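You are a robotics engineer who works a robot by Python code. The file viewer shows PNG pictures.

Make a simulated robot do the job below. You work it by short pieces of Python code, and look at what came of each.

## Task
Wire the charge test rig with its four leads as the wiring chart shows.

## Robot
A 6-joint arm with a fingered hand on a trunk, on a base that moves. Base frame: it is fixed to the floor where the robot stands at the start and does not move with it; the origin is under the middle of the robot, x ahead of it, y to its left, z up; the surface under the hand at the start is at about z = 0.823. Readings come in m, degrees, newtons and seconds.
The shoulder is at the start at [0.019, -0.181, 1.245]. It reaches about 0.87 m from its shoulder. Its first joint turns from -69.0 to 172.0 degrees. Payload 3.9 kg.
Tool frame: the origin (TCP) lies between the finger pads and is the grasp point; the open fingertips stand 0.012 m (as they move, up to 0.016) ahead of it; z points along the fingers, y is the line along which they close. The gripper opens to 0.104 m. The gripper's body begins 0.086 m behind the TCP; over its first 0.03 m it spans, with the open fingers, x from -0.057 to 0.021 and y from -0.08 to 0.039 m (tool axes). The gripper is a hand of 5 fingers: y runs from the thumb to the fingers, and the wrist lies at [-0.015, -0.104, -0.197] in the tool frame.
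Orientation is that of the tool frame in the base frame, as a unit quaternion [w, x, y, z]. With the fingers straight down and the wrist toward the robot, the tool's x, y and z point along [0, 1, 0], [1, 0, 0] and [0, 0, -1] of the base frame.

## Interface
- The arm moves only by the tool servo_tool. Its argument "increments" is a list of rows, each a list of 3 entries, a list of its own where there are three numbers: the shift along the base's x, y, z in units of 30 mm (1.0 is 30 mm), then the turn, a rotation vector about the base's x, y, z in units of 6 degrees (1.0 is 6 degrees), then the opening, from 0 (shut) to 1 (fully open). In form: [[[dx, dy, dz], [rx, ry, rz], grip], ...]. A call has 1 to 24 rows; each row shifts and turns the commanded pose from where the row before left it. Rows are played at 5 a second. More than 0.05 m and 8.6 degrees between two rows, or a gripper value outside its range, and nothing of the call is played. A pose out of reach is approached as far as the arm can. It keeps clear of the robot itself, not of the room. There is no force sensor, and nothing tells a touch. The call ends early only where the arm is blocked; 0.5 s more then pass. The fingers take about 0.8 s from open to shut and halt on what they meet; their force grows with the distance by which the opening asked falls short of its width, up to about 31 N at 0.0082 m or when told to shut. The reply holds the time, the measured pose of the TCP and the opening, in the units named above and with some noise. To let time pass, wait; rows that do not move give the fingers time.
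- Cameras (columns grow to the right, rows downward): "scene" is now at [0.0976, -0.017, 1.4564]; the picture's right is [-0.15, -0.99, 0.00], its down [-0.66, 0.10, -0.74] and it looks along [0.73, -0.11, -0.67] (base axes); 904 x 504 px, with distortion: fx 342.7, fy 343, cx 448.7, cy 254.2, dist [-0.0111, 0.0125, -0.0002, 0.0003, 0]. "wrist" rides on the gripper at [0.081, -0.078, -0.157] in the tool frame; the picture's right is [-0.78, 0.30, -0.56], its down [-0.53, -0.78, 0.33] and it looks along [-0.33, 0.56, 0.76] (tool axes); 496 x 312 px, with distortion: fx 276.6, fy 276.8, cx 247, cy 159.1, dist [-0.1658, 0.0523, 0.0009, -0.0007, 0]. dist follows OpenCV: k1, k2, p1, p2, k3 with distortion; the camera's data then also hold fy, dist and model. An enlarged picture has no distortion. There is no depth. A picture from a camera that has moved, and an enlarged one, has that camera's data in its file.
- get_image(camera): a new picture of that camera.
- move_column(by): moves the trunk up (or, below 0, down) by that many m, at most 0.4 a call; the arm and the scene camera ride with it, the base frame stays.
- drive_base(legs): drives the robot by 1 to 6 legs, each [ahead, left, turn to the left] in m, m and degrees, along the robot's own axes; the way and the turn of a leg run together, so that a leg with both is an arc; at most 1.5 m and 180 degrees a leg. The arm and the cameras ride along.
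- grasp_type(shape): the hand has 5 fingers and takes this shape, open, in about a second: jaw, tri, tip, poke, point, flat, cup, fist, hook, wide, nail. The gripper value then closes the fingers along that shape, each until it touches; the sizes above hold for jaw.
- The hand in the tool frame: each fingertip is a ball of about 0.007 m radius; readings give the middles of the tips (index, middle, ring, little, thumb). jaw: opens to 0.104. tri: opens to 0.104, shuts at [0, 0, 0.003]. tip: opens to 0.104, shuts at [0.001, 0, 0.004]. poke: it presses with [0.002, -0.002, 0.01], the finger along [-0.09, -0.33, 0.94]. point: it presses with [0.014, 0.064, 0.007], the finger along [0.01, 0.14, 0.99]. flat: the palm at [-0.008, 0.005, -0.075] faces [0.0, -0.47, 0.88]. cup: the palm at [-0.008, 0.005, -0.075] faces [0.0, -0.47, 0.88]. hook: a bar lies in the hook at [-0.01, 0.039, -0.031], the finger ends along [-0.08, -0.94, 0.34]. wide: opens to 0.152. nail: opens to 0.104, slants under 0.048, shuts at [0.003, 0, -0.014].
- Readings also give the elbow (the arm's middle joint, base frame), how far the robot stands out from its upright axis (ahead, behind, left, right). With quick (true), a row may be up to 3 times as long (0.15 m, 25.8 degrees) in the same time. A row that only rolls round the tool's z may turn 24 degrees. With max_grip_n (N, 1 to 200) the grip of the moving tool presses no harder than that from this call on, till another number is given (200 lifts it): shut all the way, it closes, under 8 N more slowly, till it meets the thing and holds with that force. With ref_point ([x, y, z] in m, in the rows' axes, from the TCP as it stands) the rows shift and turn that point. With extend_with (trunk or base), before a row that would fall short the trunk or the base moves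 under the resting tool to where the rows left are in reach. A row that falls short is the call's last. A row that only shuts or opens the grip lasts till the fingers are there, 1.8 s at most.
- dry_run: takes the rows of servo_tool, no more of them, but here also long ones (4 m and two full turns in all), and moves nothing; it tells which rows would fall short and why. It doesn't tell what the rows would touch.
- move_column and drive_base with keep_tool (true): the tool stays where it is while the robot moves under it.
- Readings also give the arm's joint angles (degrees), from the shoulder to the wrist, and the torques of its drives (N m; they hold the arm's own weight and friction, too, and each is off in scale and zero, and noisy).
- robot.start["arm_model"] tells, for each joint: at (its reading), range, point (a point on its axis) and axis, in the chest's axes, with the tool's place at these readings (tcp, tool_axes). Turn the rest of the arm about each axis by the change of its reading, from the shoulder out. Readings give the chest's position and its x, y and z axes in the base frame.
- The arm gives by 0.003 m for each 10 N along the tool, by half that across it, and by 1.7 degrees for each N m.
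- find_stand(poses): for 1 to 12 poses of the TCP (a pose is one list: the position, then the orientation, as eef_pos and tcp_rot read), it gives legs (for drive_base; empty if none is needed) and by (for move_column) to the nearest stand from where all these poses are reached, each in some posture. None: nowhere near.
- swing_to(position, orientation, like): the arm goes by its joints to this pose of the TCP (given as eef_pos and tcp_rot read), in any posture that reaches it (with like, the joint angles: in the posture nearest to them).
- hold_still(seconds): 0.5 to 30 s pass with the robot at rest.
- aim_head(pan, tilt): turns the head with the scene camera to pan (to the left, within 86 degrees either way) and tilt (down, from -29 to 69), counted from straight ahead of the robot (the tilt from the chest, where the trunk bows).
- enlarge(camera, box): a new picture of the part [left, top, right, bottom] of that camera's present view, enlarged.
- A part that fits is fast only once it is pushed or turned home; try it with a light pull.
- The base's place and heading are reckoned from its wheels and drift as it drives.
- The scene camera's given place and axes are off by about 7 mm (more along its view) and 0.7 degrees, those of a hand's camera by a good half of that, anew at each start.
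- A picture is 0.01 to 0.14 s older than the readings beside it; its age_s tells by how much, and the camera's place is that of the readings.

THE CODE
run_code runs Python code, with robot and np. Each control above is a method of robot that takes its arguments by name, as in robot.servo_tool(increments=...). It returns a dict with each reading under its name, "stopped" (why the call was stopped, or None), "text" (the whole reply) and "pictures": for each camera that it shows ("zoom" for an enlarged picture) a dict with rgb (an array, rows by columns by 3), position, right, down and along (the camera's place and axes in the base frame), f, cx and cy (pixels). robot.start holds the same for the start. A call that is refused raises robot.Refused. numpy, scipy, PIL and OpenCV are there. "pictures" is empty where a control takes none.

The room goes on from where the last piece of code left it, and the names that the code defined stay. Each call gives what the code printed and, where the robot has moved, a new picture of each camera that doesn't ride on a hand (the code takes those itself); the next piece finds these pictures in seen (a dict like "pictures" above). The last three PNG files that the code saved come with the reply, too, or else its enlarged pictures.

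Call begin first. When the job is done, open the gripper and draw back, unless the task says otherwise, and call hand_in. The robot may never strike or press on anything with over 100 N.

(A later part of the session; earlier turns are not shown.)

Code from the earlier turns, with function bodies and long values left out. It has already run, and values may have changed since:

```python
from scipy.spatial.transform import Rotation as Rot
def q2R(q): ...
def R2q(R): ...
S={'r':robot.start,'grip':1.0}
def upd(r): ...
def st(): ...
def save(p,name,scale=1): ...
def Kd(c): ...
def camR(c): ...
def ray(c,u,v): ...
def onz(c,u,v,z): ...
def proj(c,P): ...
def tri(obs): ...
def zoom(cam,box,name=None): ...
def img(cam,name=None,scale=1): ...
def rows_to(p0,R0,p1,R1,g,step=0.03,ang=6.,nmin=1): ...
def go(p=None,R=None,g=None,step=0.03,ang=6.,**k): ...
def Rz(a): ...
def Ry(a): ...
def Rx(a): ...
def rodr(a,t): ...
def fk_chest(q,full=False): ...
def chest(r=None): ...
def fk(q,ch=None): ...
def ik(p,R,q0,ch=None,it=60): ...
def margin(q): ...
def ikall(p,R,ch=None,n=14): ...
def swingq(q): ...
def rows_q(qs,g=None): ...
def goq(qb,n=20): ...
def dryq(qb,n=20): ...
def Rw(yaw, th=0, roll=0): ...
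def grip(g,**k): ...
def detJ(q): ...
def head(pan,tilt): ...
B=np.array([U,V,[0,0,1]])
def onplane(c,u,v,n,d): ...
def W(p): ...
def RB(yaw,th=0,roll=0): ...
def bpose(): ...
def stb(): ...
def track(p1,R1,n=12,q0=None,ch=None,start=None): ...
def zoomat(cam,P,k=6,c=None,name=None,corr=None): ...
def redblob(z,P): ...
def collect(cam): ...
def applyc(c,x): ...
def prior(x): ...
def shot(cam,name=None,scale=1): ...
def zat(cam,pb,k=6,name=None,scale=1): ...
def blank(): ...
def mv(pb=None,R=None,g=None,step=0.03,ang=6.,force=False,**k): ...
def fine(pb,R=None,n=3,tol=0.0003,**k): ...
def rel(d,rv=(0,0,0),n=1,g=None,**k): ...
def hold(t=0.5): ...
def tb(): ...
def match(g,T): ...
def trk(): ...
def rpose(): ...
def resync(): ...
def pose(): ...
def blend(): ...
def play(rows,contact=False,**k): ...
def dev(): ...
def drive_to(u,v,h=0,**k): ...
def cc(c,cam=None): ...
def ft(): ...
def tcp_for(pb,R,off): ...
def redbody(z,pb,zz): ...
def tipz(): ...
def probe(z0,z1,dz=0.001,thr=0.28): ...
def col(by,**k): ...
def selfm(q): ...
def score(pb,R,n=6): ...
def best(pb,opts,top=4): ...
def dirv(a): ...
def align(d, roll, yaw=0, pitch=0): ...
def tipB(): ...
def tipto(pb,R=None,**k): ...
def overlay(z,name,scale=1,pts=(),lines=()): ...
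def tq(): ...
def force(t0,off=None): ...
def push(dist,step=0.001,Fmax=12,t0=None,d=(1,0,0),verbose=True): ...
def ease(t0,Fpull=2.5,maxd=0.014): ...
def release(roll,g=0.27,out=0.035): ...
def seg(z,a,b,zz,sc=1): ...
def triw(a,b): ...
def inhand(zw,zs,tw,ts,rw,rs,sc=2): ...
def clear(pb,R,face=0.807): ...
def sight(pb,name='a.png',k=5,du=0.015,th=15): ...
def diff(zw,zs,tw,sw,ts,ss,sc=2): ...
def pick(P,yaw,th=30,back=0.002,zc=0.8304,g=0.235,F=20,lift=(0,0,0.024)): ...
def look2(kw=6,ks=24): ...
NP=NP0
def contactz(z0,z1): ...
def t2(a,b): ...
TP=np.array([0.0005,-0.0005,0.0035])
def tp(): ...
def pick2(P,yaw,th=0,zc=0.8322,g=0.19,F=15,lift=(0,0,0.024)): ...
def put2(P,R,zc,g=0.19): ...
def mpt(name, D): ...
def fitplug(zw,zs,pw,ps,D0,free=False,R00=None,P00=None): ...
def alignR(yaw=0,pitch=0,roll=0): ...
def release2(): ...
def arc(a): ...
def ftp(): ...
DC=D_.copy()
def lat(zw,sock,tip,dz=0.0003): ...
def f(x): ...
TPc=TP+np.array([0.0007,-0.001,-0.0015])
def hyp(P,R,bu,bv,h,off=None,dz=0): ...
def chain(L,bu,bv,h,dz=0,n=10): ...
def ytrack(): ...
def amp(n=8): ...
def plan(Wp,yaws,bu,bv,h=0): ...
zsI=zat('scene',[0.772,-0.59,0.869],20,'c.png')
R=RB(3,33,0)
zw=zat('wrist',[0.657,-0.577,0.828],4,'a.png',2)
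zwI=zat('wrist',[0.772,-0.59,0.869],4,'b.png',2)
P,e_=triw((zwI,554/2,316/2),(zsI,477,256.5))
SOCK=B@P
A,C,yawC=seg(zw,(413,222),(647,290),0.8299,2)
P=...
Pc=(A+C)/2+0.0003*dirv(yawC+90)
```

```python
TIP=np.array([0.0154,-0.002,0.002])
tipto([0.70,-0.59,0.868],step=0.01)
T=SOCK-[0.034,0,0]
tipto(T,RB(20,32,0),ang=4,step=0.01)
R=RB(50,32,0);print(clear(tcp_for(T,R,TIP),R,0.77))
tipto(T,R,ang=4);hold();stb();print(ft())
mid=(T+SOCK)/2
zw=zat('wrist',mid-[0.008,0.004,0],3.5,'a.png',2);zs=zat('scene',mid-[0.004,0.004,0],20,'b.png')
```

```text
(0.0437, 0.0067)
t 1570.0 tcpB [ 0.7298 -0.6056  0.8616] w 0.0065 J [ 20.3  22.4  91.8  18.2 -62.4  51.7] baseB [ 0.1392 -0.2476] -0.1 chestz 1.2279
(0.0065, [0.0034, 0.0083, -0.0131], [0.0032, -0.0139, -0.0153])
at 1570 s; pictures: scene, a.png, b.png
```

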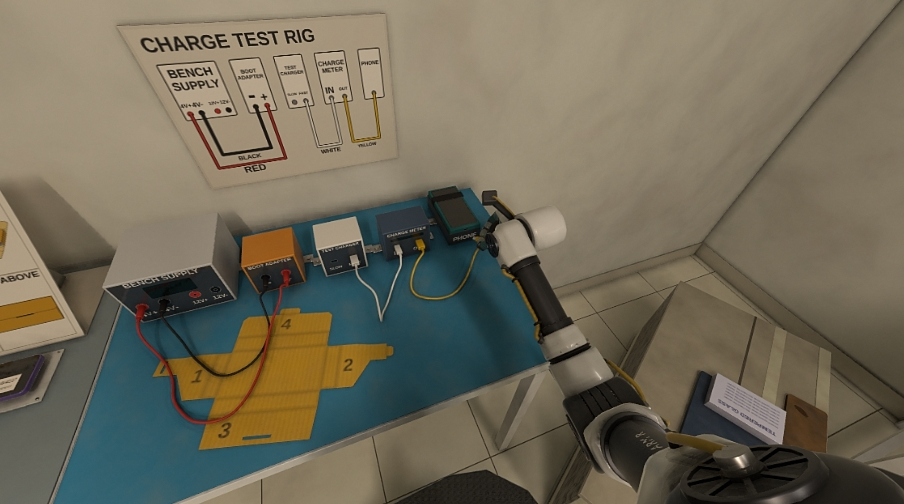

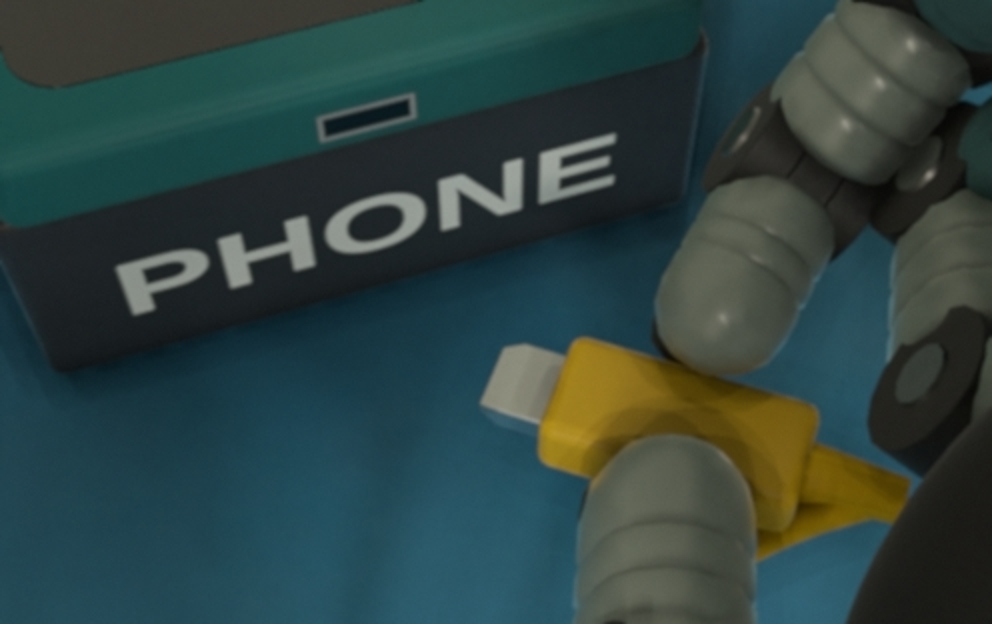

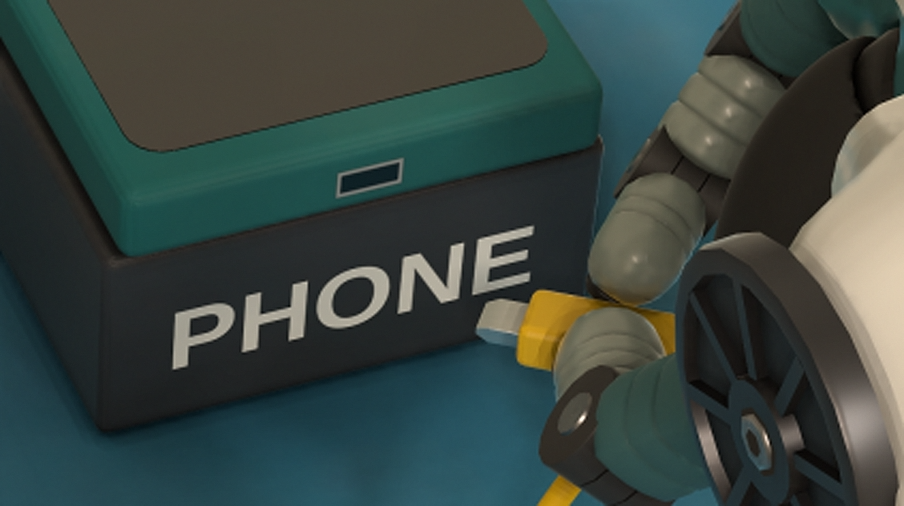

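```python
sW=(367.5,118.25);sS=(369.75,177.5)
d1=diff(zw,zs,(492,375),sW,(481.5,315.5),sS)
P,e_=triw((zw,sW[0]/2,sW[1]/2),(zs,*sS));Ss=B@P;print(Ss,e_,tipB())
pw={'tRT':(504,348),'cRT':(524,344),'tLT':(480,402),'mRT':(566,356),'mLT':(540,426),'fRT':(576,334),'fLT':(540,426),'fLB':(539,462),'rRT':(822,408),'rLB':(785,536)}
ps={'tRT':(487,302),'cRT':(497,298),'tLT':(476,329),'mRT':(529,303),'mLT':(519,336),'fRT':(535,288),'fLT':(519,335),'fLB':(517,363)}
T2,PR2,_=fitplug(zw,zs,pw,ps,DC,False,Rot.from_euler('z',50,degrees=True).as_matrix(),tipB());print(T2,TIP)
p,R=pose();Tf=B@(p+R@T2);print('sock-tip',(Ss-Tf)*1000,'below tips',(tipz()-Tf)[2])
```

```text
socket - tip mm [32.29  2.34  1.69] skew diff [ 0.16  0.75 -0.36]
[ 0.7714 -0.5914  0.8697] [-0.0015 -0.0013 -0.0007] [ 0.7374 -0.5935  0.868 ]
tip [ 0.7389 -0.5938  0.8675] yaw,pitch(+down),roll [50.5  0.7  4.7] skew 2.5 dims [ 6.5  8.5  2.4  1.5 25.4 10.8  6.7] rms 0.23 max 0.66
[ 0.0158 -0.0007  0.0028] [ 0.0154 -0.002   0.002 ]
sock-tip [32.5002  2.4694  2.1519] below tips 0.007653655996905373
at 1570 s; pictures: none, as the robot has not moved
```

```python
TIP=T2;PR=PR2;DIR=PR[:,0].copy()
SOCK=tipB()+np.array([0.0324,0.0024,0.0020]);print(SOCK)
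eP=dirv(-3.0);nP=dirv(87.0)
T=SOCK-0.032*eP
tipto(T,RB(22,32,0),ang=4)
R=RB(-4,32,-2.5);tipto(T,R,ang=4)
tipto(SOCK-0.007*eP,step=0.006);hold();print(ft(),dev())
zw=zat('wrist',tipB(),8,'a.png',2)
```

```text
[ 0.7713 -0.5914  0.8695]
(0.0067, [0.0029, 0.0087, -0.0136], [0.0032, -0.0139, -0.0153]) [ 0.5  0.1 -0.9]
at 1576 s; pictures: scene, a.png
```

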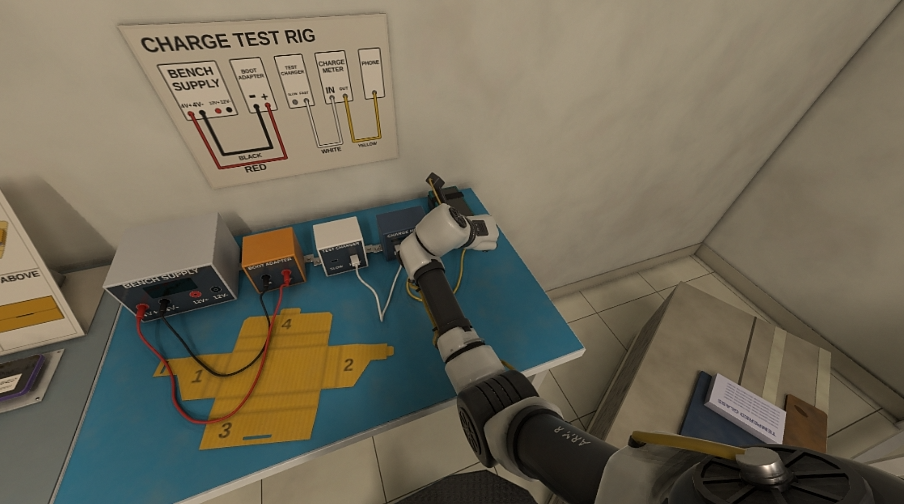

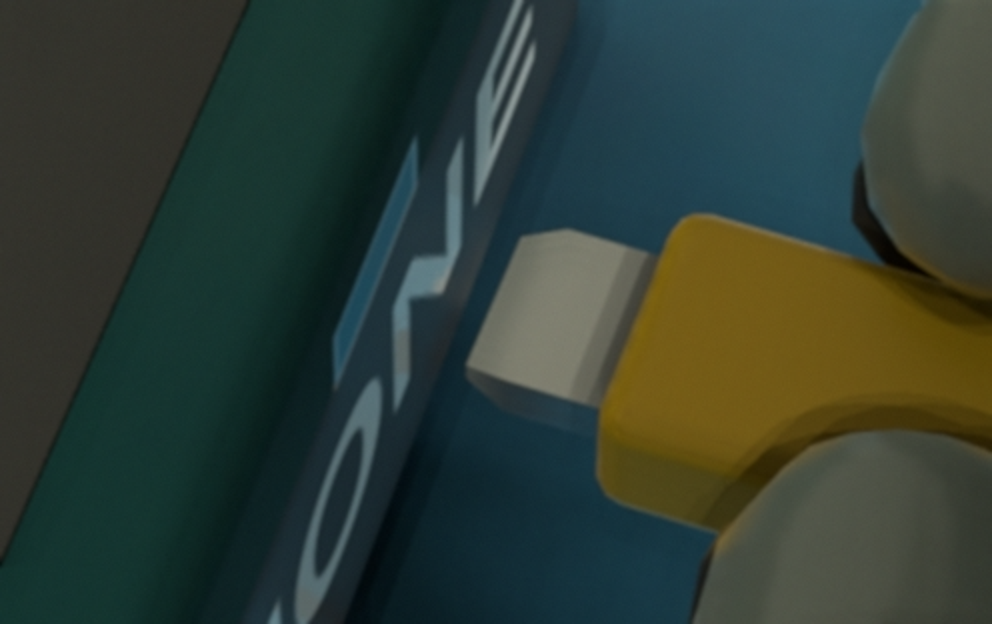

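```python
eI,nI=eP,nP
def lat(zw,sock,tip,dz=0.0003):
    z0=tipB()[2]
    s=B@onz(zw,sock[0]/2,sock[1]/2,z0);t=B@onz(zw,tip[0]/2,tip[1]/2,z0+dz)
    d=s-t
    print('along',round(d@eP*1000,2),'left',round(d@nP*1000,2),'sock',s,'tip',t);return d
d=lat(zw,(375.75,262.75),(493,301.5))
z0=tipB()[2]
print(seg(zw,(712,214),(940,279),z0+0.003,2)[2], seg(zw,(615,499),(718,530),z0-0.003,2)[2],seg(zw,(520,237),(466,366),z0,2)[2],seg(zw,(248,0),(0,563),z0+0.008,2)[2])
print(B@(zw['position'])-tipB())
```

```text
along 5.59 left -0.32 sock [ 0.7701 -0.5917  0.8693] tip [ 0.7645 -0.5911  0.8696]
-2.4444005059864082 -2.926780072757036 -94.94671234717589 -93.10659008300487
[-0.0207  0.084   0.169 ]
at 1576 s; pictures: none, as the robot has not moved
```

```python
SOCK=tipB()+0.0056*eP-0.0003*nP
rel(0.002*eP-0.0002*nP);rel(0.001*eP);rel(0.001*eP);hold();print(dev())
zw=zat('wrist',tipB(),10,'a.png',2);t0=tq()
```

```text
[ 0.5  0.3 -0.2]
at 1578 s; pictures: scene, a.png
```

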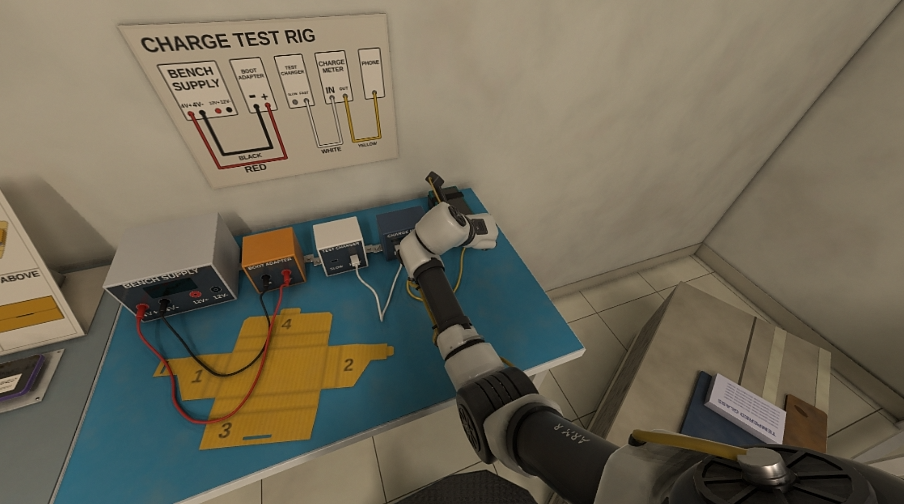

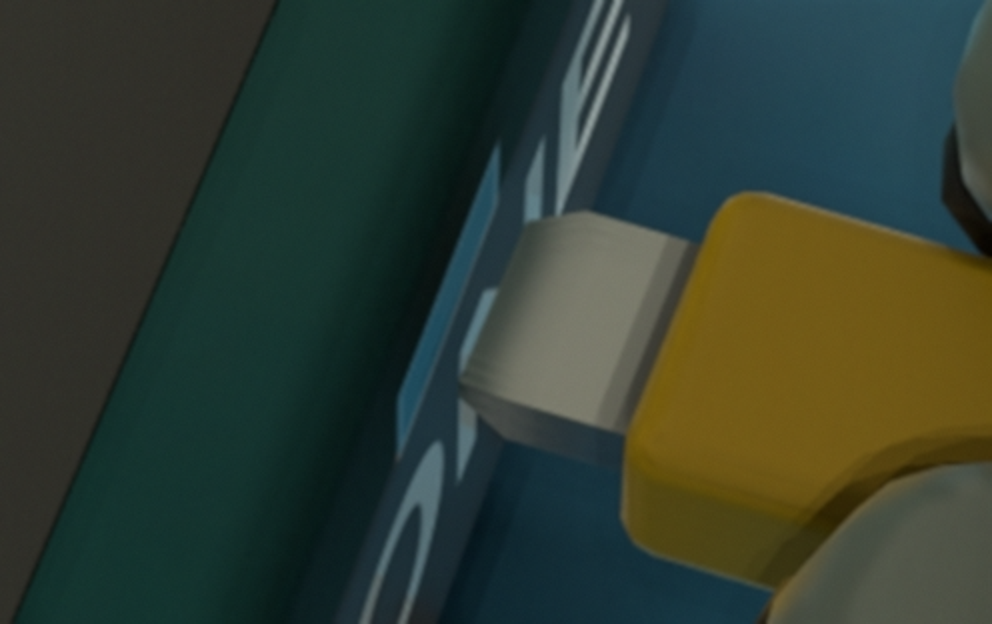

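```python
d=lat(zw,(448.5,300.5),(492.5,301.5))
rel((d@nP)*nP,contact=True);SOCK=tipB()+(d@eP)*eP
ims=[]
for i in range(4):
    rel(0.001*(eP+0.1*nP),contact=True);F=force(t0);print(np.round((tipB()-SOCK)*1000,1),dev(),np.round(F,1))
    ims.append(zat('wrist',tipB(),10)['rgb'])
    if F[0]>6: break
while len(ims)<4: ims.append(ims[-1]*0)
save(np.vstack([np.hstack(ims[:2]),np.hstack(ims[2:])]),'a.png',1.6);print(ft())
```

```text
along 1.53 left 0.31 sock [ 0.7704 -0.591   0.8693] tip [ 0.7688 -0.5912  0.8696]
[-0.5  0.1  0. ] [ 1.7 -0.1  1. ] [ 0.7  0.1 -0.1]
[0.5 0.2 0. ] [ 0.9 -0.   1.1] [0.6 1.1 0.6]
[1.5 0.2 0. ] [ 0.1 -1.3  0.5] [ 2.7 -0.  -0.2]
[2.5 0.3 0. ] [ 1.9 -2.  -1.9] [0.6 0.6 0.1]
(0.0053, [0.0028, 0.0098, -0.0129], [0.0017, -0.0127, -0.0147])
at 1580 s; pictures: scene, a.png
```

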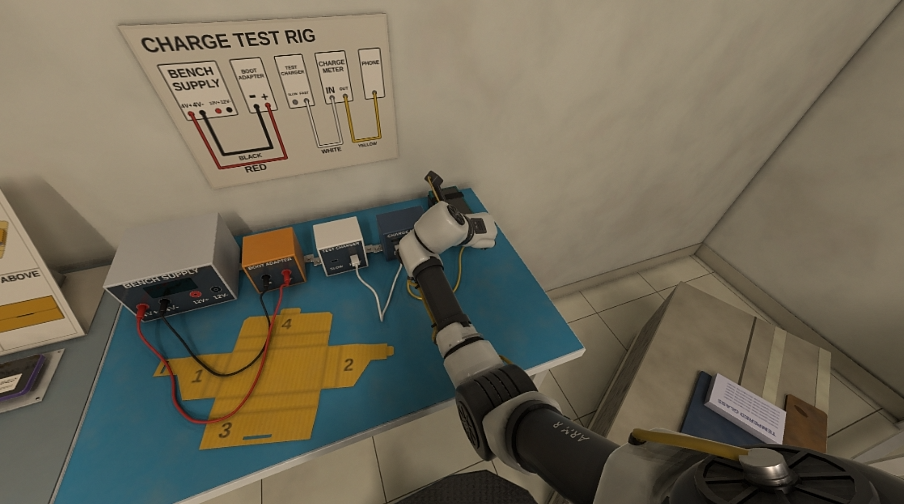

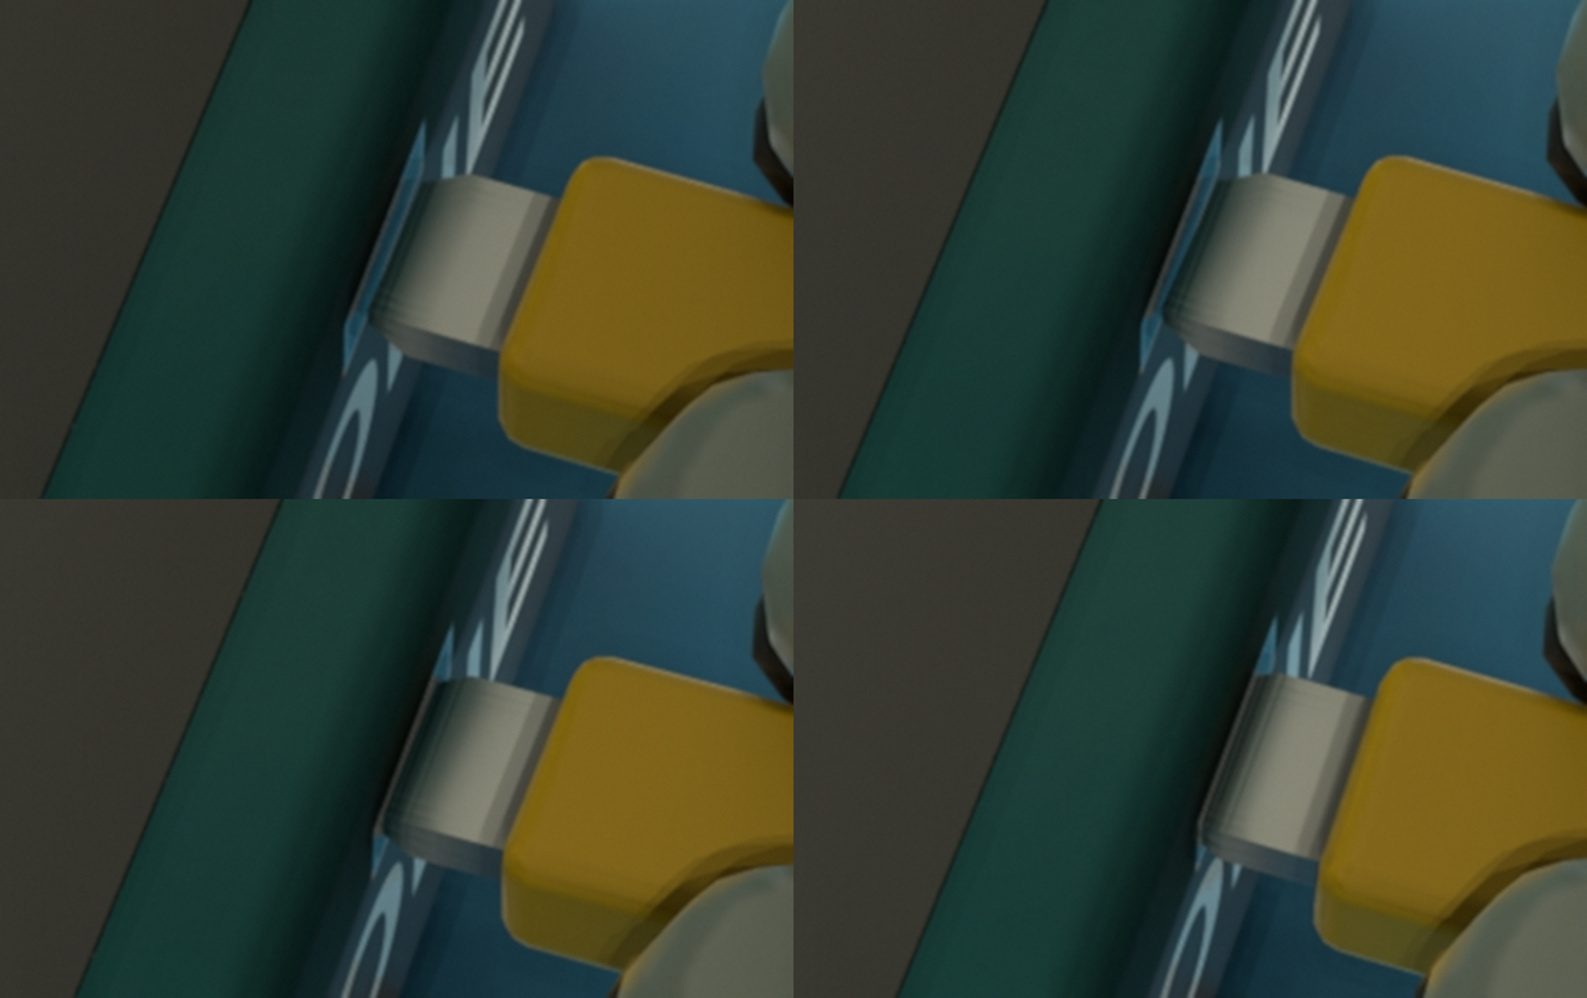

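```python
ims=[]
for i in range(4):
    rel(0.001*(eP+0.15*nP+np.array([0,0,-0.05])),contact=True);F=force(t0);print(np.round((tipB()-SOCK)*1000,1),dev(),np.round(F,1),ft())
    ims.append(zat('wrist',tipB()-0.006*eP,7)['rgb'])
    if F[0]>7.5 or ft()[1][1]-ft()[2][1]<0.0205: break
while len(ims)<4: ims.append(ims[-1]*0)
save(np.vstack([np.hstack(ims[:2]),np.hstack(ims[2:])]),'a.png',1.6)
```

```text
[ 3.5  0.4 -0. ] [-0.1 -1.2 -0.3] [ 5.  -1.1 -0.9] (0.006, [0.0041, 0.0101, -0.0137], [0.0032, -0.0127, -0.0158])
[ 4.5  0.5 -0.1] [-1.3 -2.1 -0.3] [ 6.8 -0.6 -0.9] (0.0059, [0.0041, 0.0101, -0.0137], [0.0025, -0.0126, -0.0149])
[ 5.5  0.6 -0.1] [-2.3 -2.3 -0. ] [ 7.4  0.4 -0.4] (0.0059, [0.0041, 0.0101, -0.0137], [0.0025, -0.0126, -0.0149])
[ 6.5  0.7 -0.2] [-2.5 -1.5 -2.2] [6.2 2.2 0.7] (0.0059, [0.0041, 0.0101, -0.0137], [0.0025, -0.0126, -0.0149])
at 1582 s; pictures: scene, a.png
```

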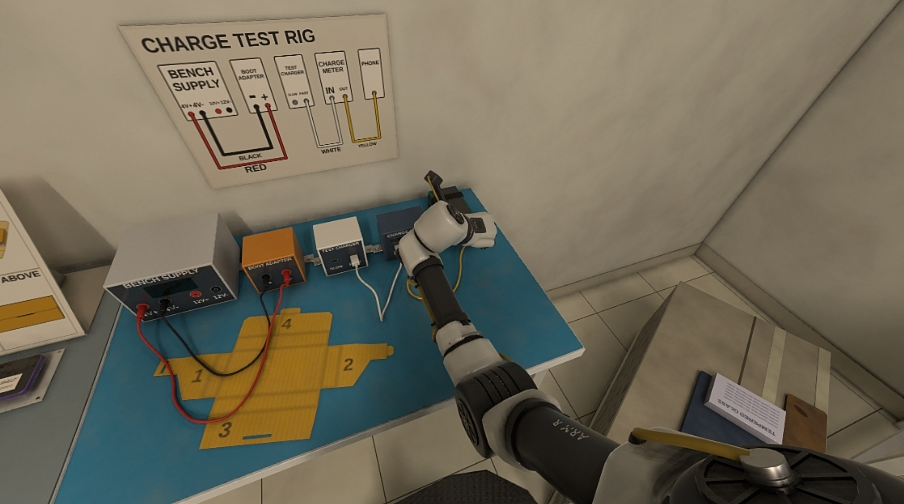

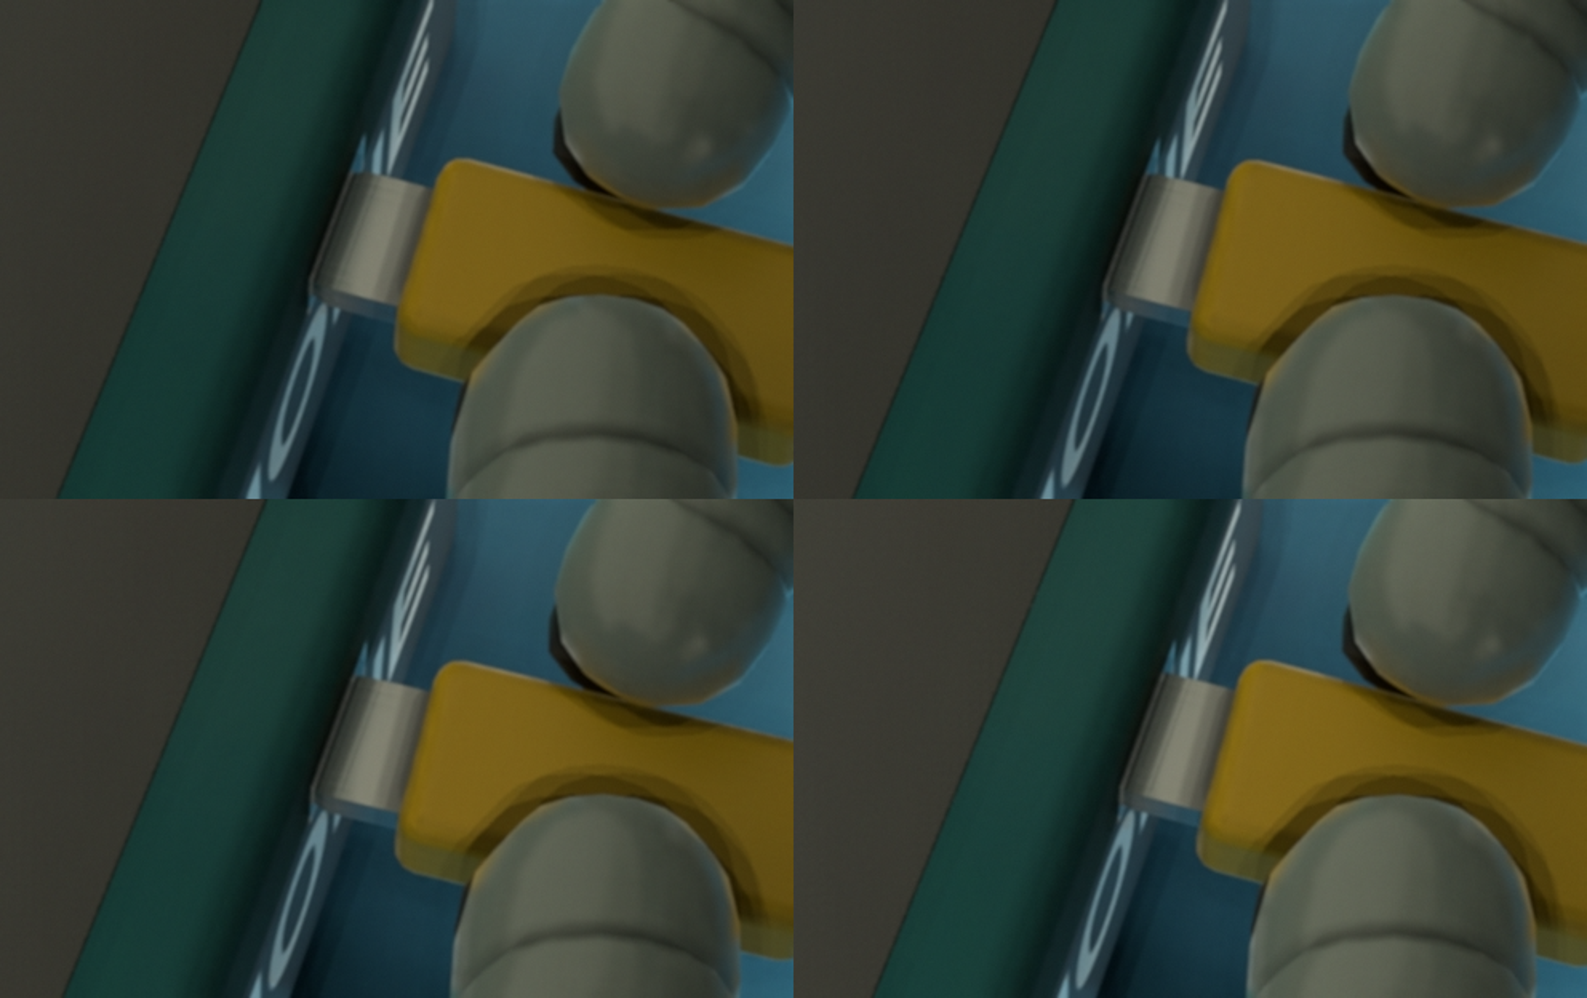

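```python
ims=[]
for i in range(4):
    rel(0.001*(eP+0.25*nP+np.array([0,0,0.0])),contact=True);F=force(t0);print(np.round((tipB()-SOCK)*1000,1),dev(),np.round(F,1),ft())
    ims.append(zat('wrist',tipB()-0.009*eP,7)['rgb'])
    if F[0]>9.5 or ft()[1][1]-ft()[2][1]<0.021: break
while len(ims)<4: ims.append(ims[-1]*0)
save(np.vstack([np.hstack(ims[:2]),np.hstack(ims[2:])]),'a.png',1.6)
```

```text
[ 7.5  0.9 -0.2] [-3.5 -1.7 -2.3] [8.2 2.  0.9] (0.0059, [0.0041, 0.0101, -0.0137], [0.0025, -0.0126, -0.0149])
[ 8.5  1.1 -0.2] [-0.2 -2.  -2.1] [ 5.   0.4 -0.1] (0.0059, [0.0041, 0.0101, -0.0137], [0.0024, -0.013, -0.0147])
[ 9.5  1.3 -0.2] [-1.  -1.7 -1.1] [3.6 2.9 1.2] (0.0054, [0.0041, 0.0086, -0.0139], [0.0025, -0.0124, -0.015])
at 1584 s; pictures: scene, a.png
```

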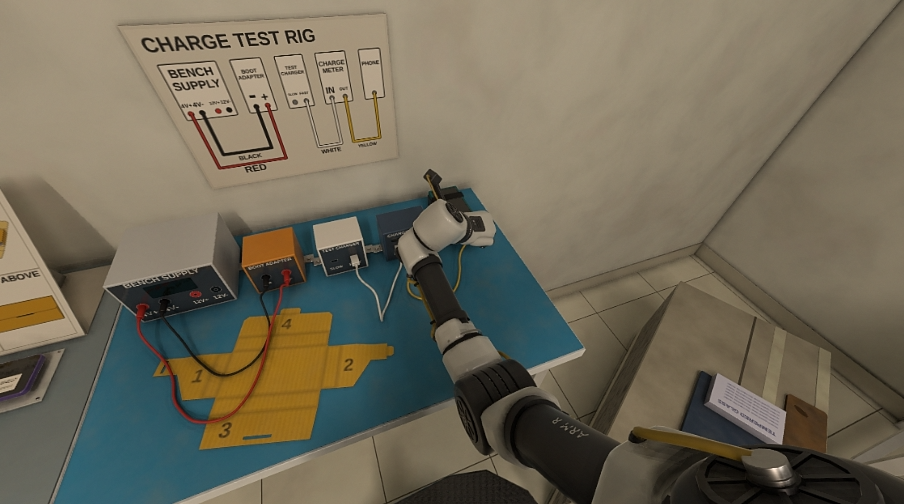

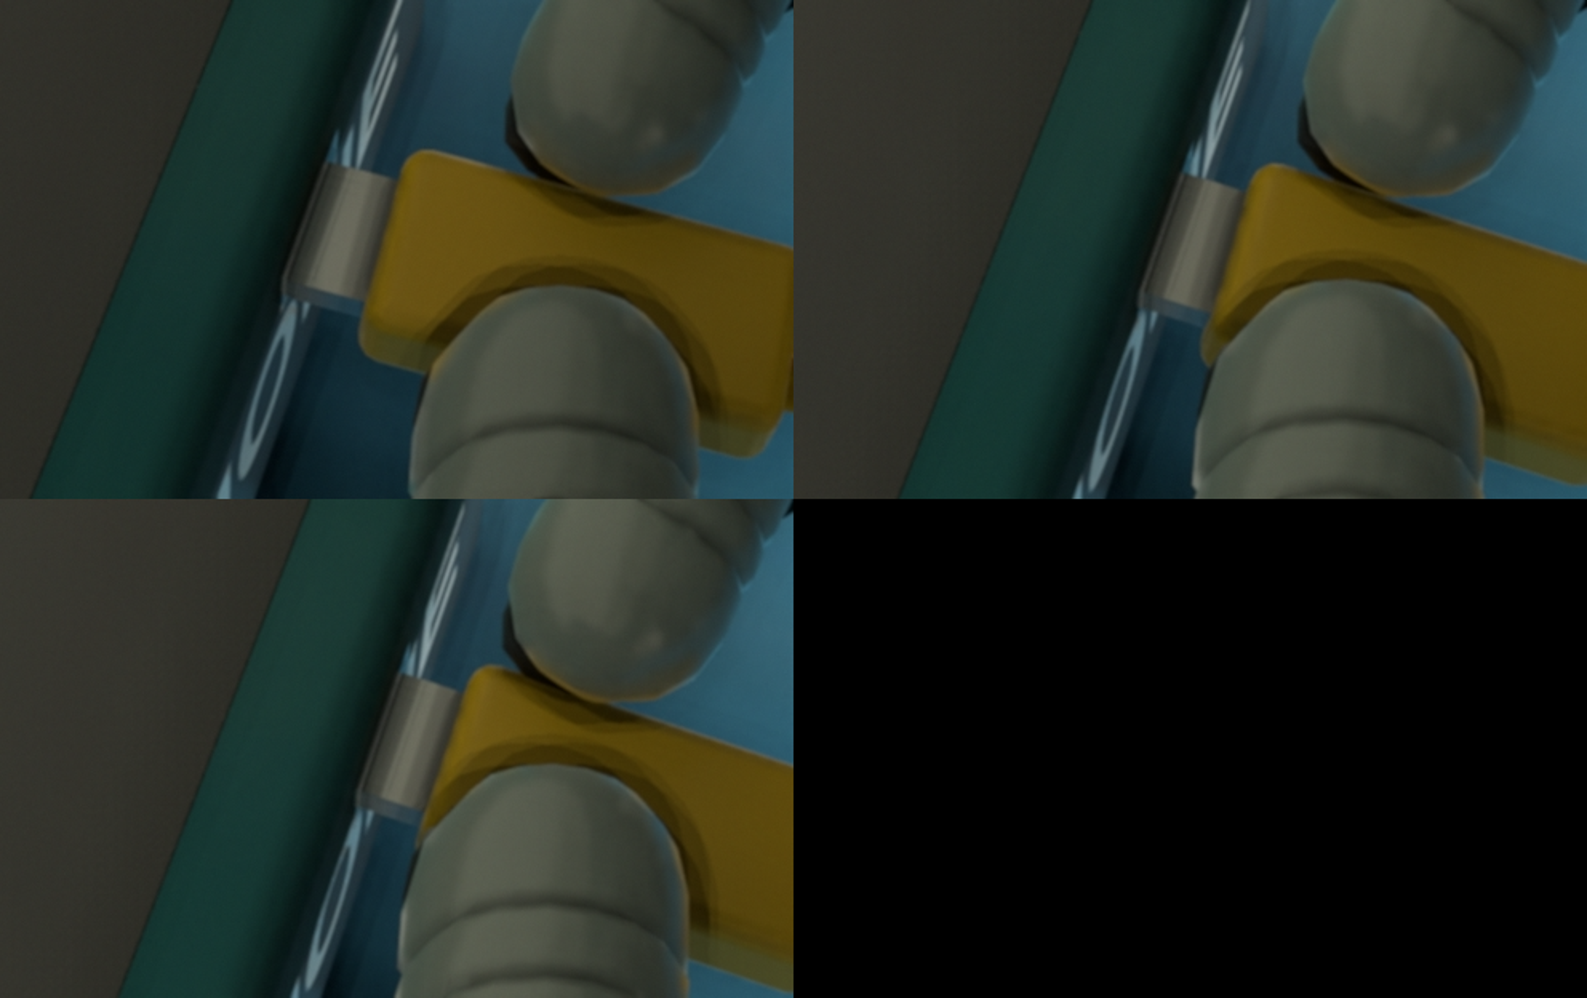

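```python
ims=[]
grip(0,max_grip_n=4);rel(-0.0005*eP,contact=True);ims.append(zat('wrist',tipB()-0.012*eP,6)['rgb'])
for gg in (0.12,0.17,0.23):
    grip(gg);hold();ims.append(zat('wrist',tipB()-0.012*eP,6)['rgb'])
save(np.vstack([np.hstack(ims[:2]),np.hstack(ims[2:])]),'a.png',1.6);print(ft())
```

```text
(0.0226, [0.0017, 0.0196, -0.0126], [0.0032, -0.0199, -0.0148])
at 1589 s; pictures: scene, a.png
```

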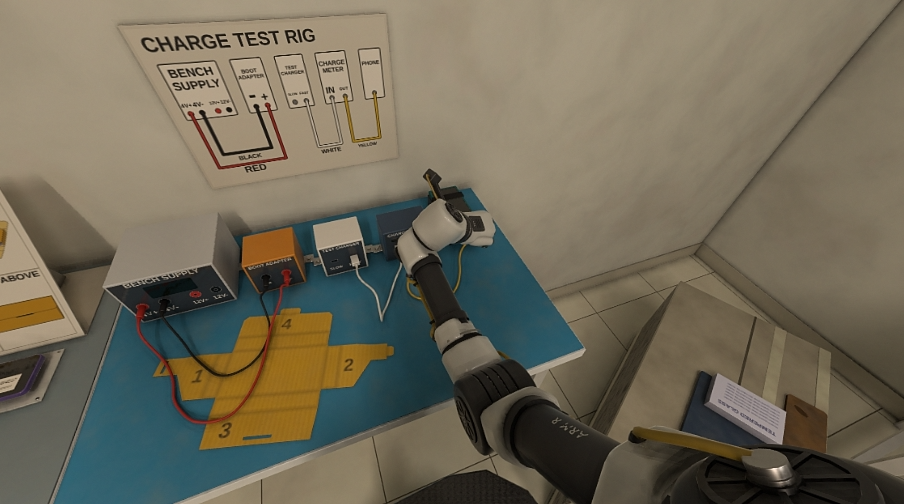

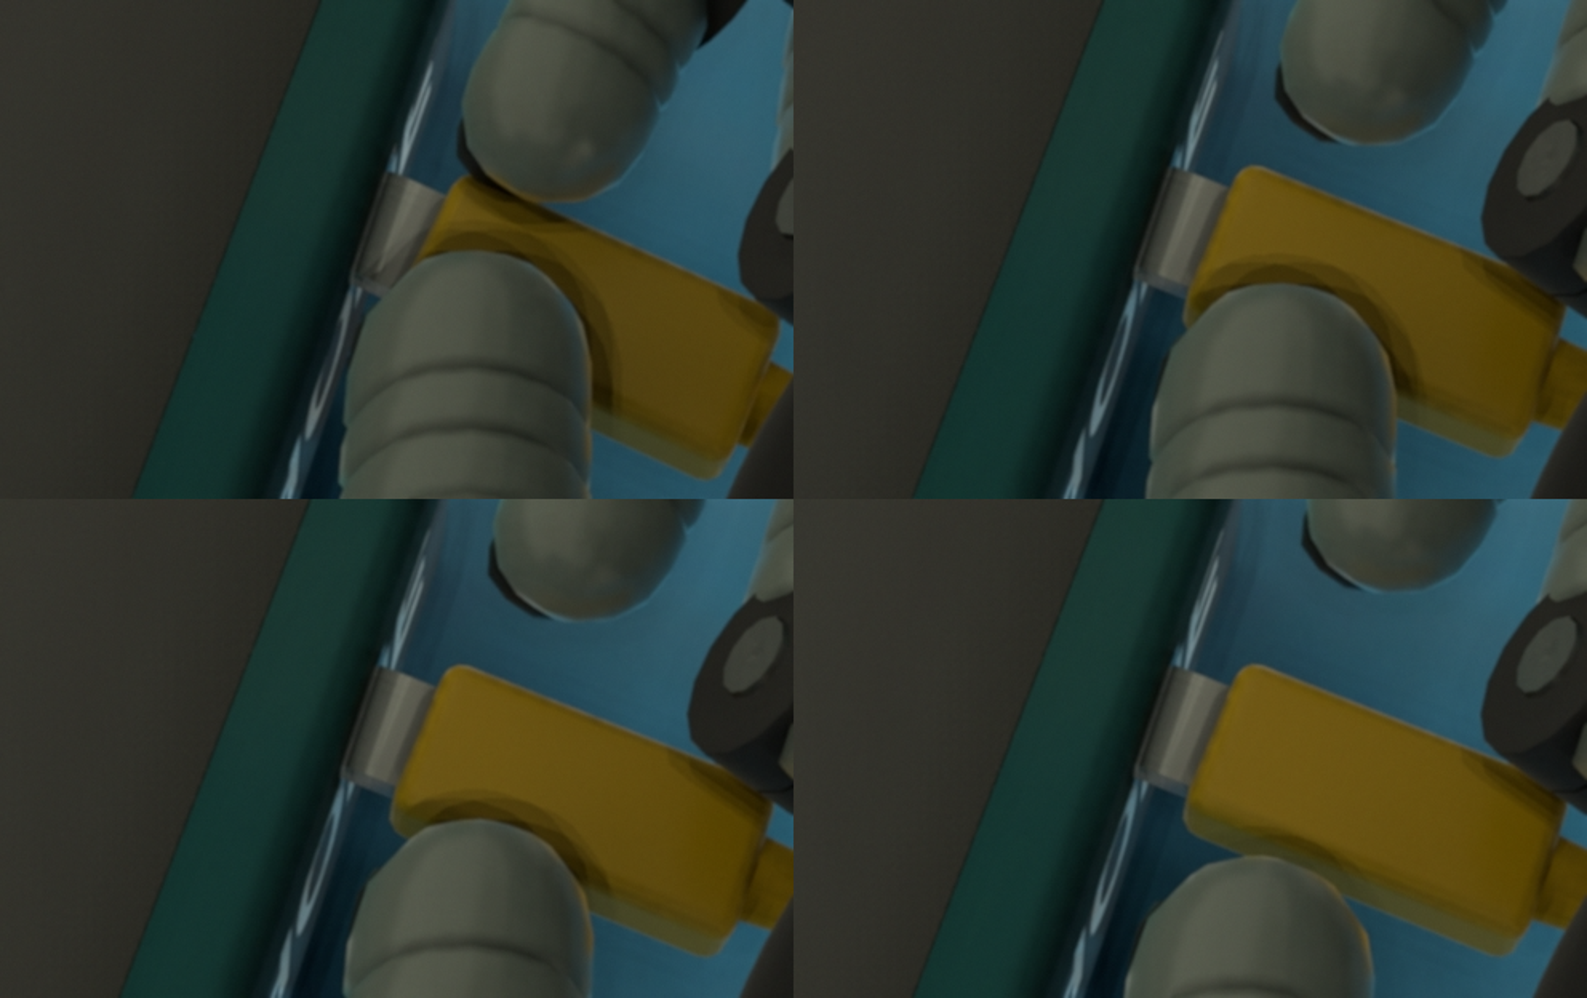

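```python
rel([-0.003,0,0.018],n=5,contact=True);rel([-0.03,0,0.02],n=3,contact=True)
R=RB(20,33,15);mv(tcp_for([0.66,-0.60,0.97],R,NP),R,step=0.015,ang=5)
upd(robot.grasp_type(shape='tip'));S['grip']=1.0
grip(0.15,max_grip_n=200)
drive_to(0.135,-0.285,0)
col(-0.04);head(-22,42)
print(tp())
R=RB(15,35,45);mv(tcp_for([0.66,-0.63,0.91],R,TP),R,step=0.02,ang=6)
R=RB(0,35,78);mv(tcp_for([0.70,-0.64,0.89],R,TP),R,step=0.02,ang=6)
mv(tcp_for([0.735,-0.632,0.879],R,TP),R,step=0.01);hold();stb()
Sk=np.array([0.771,-0.5915,0.869])
zw=zat('wrist',Sk-[0.018,0.012,0.0],4,'a.png',2);zs=zat('scene',Sk-[0.018,0.012,0.003],16,'b.png')
```

```text
t 1597.9 tcpB [ 0.6644 -0.5953  0.9567] w 0.0136 J [ 21.4  21.6 113.3   7.  -98.2  87.6] baseB [ 0.1338 -0.2873] 0.1 chestz 1.2273
t 1599.0 tcpB [ 0.661  -0.6356  0.9173] w 0.0136 J [ 21.8  22.6 115.3   8.  -98.9  88.5] baseB [ 0.1339 -0.2872] 0.1 chestz 1.1885
[ 0.6628 -0.6337  0.9149]
t 1605.7 tcpB [ 0.7322 -0.6348  0.879 ] w 0.0136 J [ 30.6  36.8  83.1  68.3 -82.3 121.2] baseB [ 0.1339 -0.2872] 0.1 chestz 1.1891
at 1606 s; pictures: scene, a.png, b.png
```

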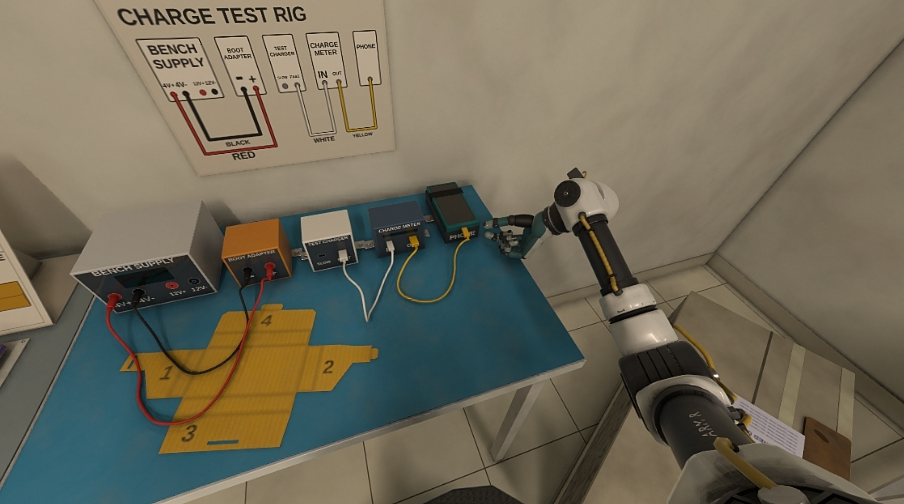

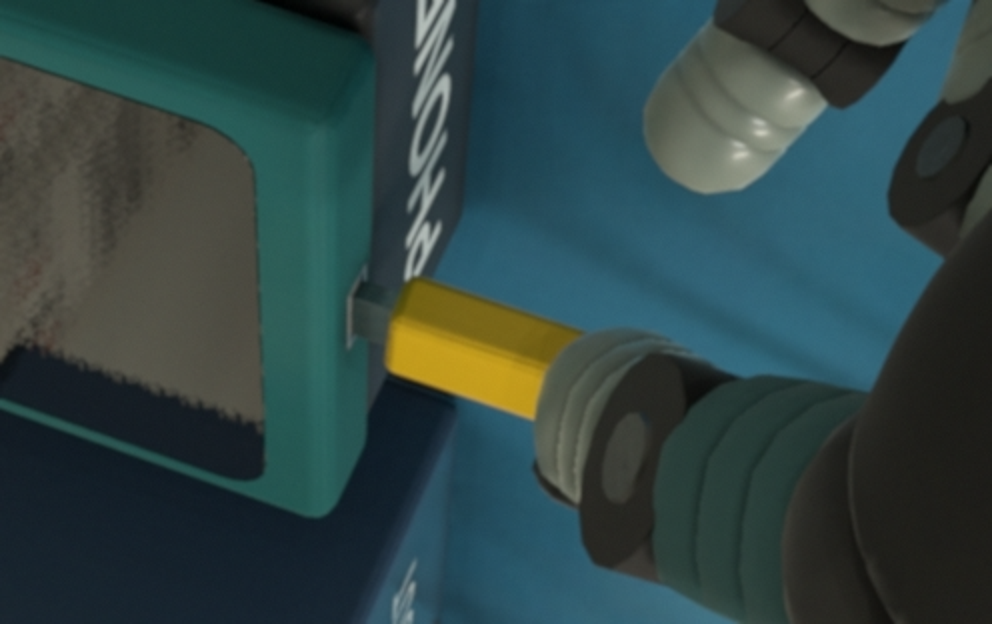

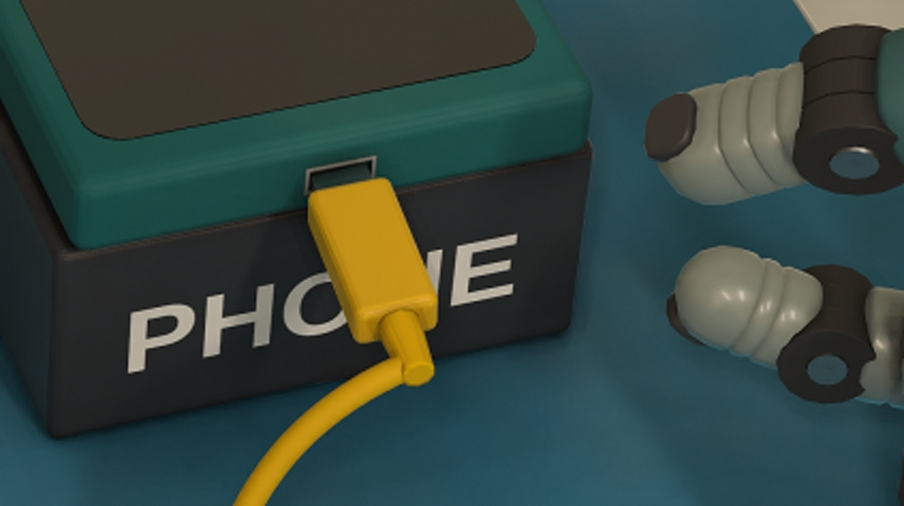

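```python
P,e_=triw((zw,358/2,308/2),(zs,340.75,177));Ss=B@P;print('sock',Ss,e_)
pw={'fRT':(388,318),'fLT':(385,372),'fRB':(413,275)}
ps={'fRT':(388,175),'fLT':(311,192),'rRT':(440,292),'rLT':(360,308),'rLB':(355,346),'fLB':(305,226),'rRB':(437,328)}
a_,b_,_=fitplug(zw,zs,pw,ps,DC,False,np.eye(3),Ss+[0.0025,0,0])
p,R=pose();Tp=B@(p+R@a_);Rp=B@R@b_
print('tip-sock',(Tp-Ss)*1000,'pinch-sock',(Tp-0.0225*Rp[:,0]-Ss)*1000)
G=Tp-0.0225*Rp[:,0]
R=RB(-6,35,83);print(clear(tcp_for(G,R,TPc),R,0.77))
mv(tcp_for(G+[-0.002,-0.028,0.0034],R,TPc),R,step=0.006,ang=3)
mv(tcp_for(G+[-0.001,-0.014,0.0017],R,TPc),R,step=0.004);hold()
a=zat('wrist',G,6);b=zat('scene',G,24)
save(a,'a.png',2);save(b,'b.png')
```

```text
sock [ 0.7698 -0.5936  0.8686] [-0. -0. -0.]
tip [ 0.7717 -0.5932  0.868 ] yaw,pitch(+down),roll [-6.3  0.5 -1.6] skew 0.0 dims [ 6.4  8.5  2.3  1.6 25.3 10.9  6.7] rms 0.36 max 0.74
tip-sock [ 1.837   0.4128 -0.5324] pinch-sock [-20.5247   2.8949  -0.3279]
(-0.0018, 0.0221)
at 1608 s; pictures: scene, a.png, b.png
```

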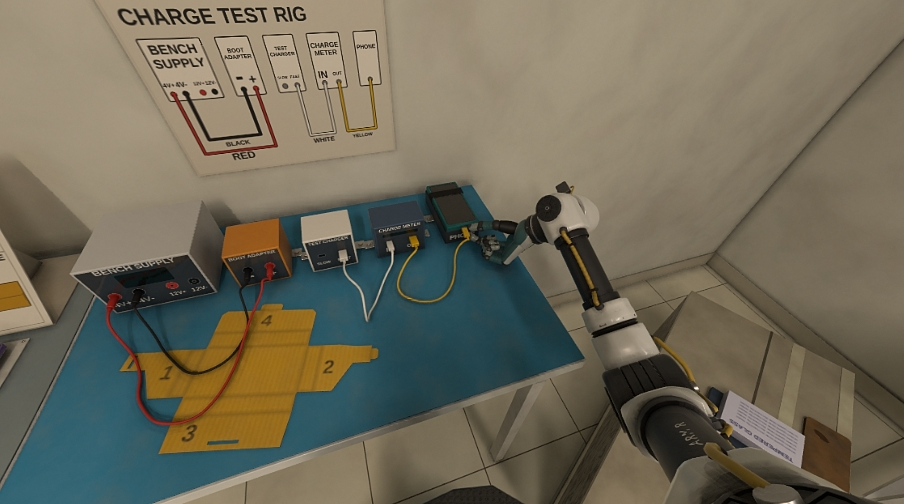

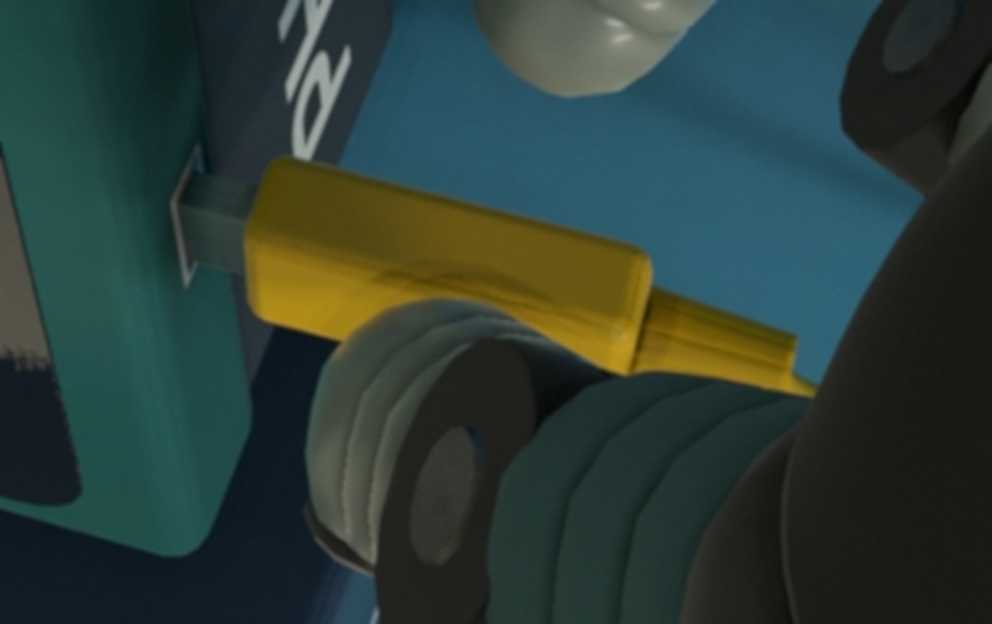

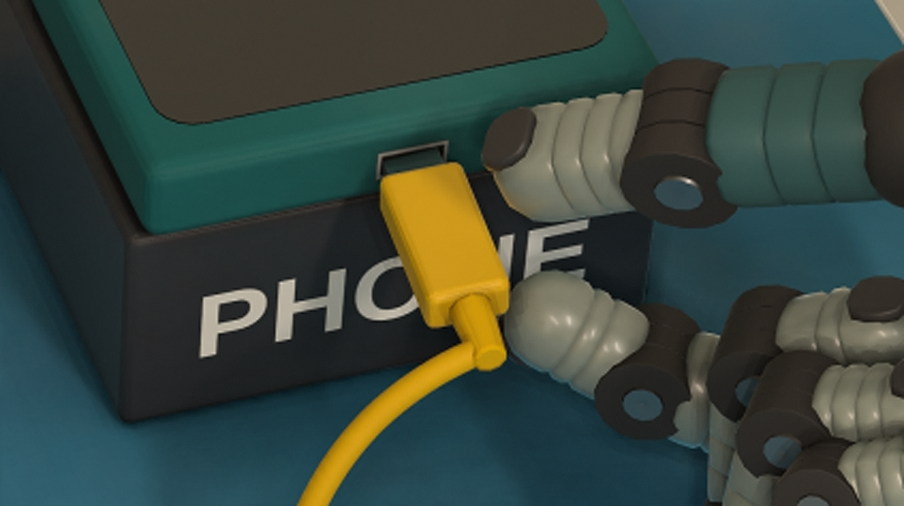

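```python
G2=G+[0,0,0.0015]
t0=tq()
mv(tcp_for(G2,R,TPc),R,step=0.003);hold();print(np.round(force(t0,TP),1),dev())
a=zat('wrist',G+[0.005,0,0],6);a2=zat('scene',G+[0.005,0,0],24)
t0=tq()
grip(0,max_grip_n=4);hold();print(ft(),np.round(force(t0,TP),1))
b=zat('wrist',G+[0.005,0,0],6);b2=zat('scene',G+[0.005,0,0],24)
save(np.hstack([a['rgb'],b['rgb']]),'a.png',1.8);save(np.hstack([a2['rgb'],b2['rgb']]),'b.png')
```

```text
[ 1.7  1.  -1.2] [ 0.1 -0.2 -0.3]
(0.0, [0.0021, 0.0104, 0.0061], [-0.0003, -0.0087, 0.0035]) [-0.  -0.7  0.9]
at 1612 s; pictures: scene, a.png, b.png
```

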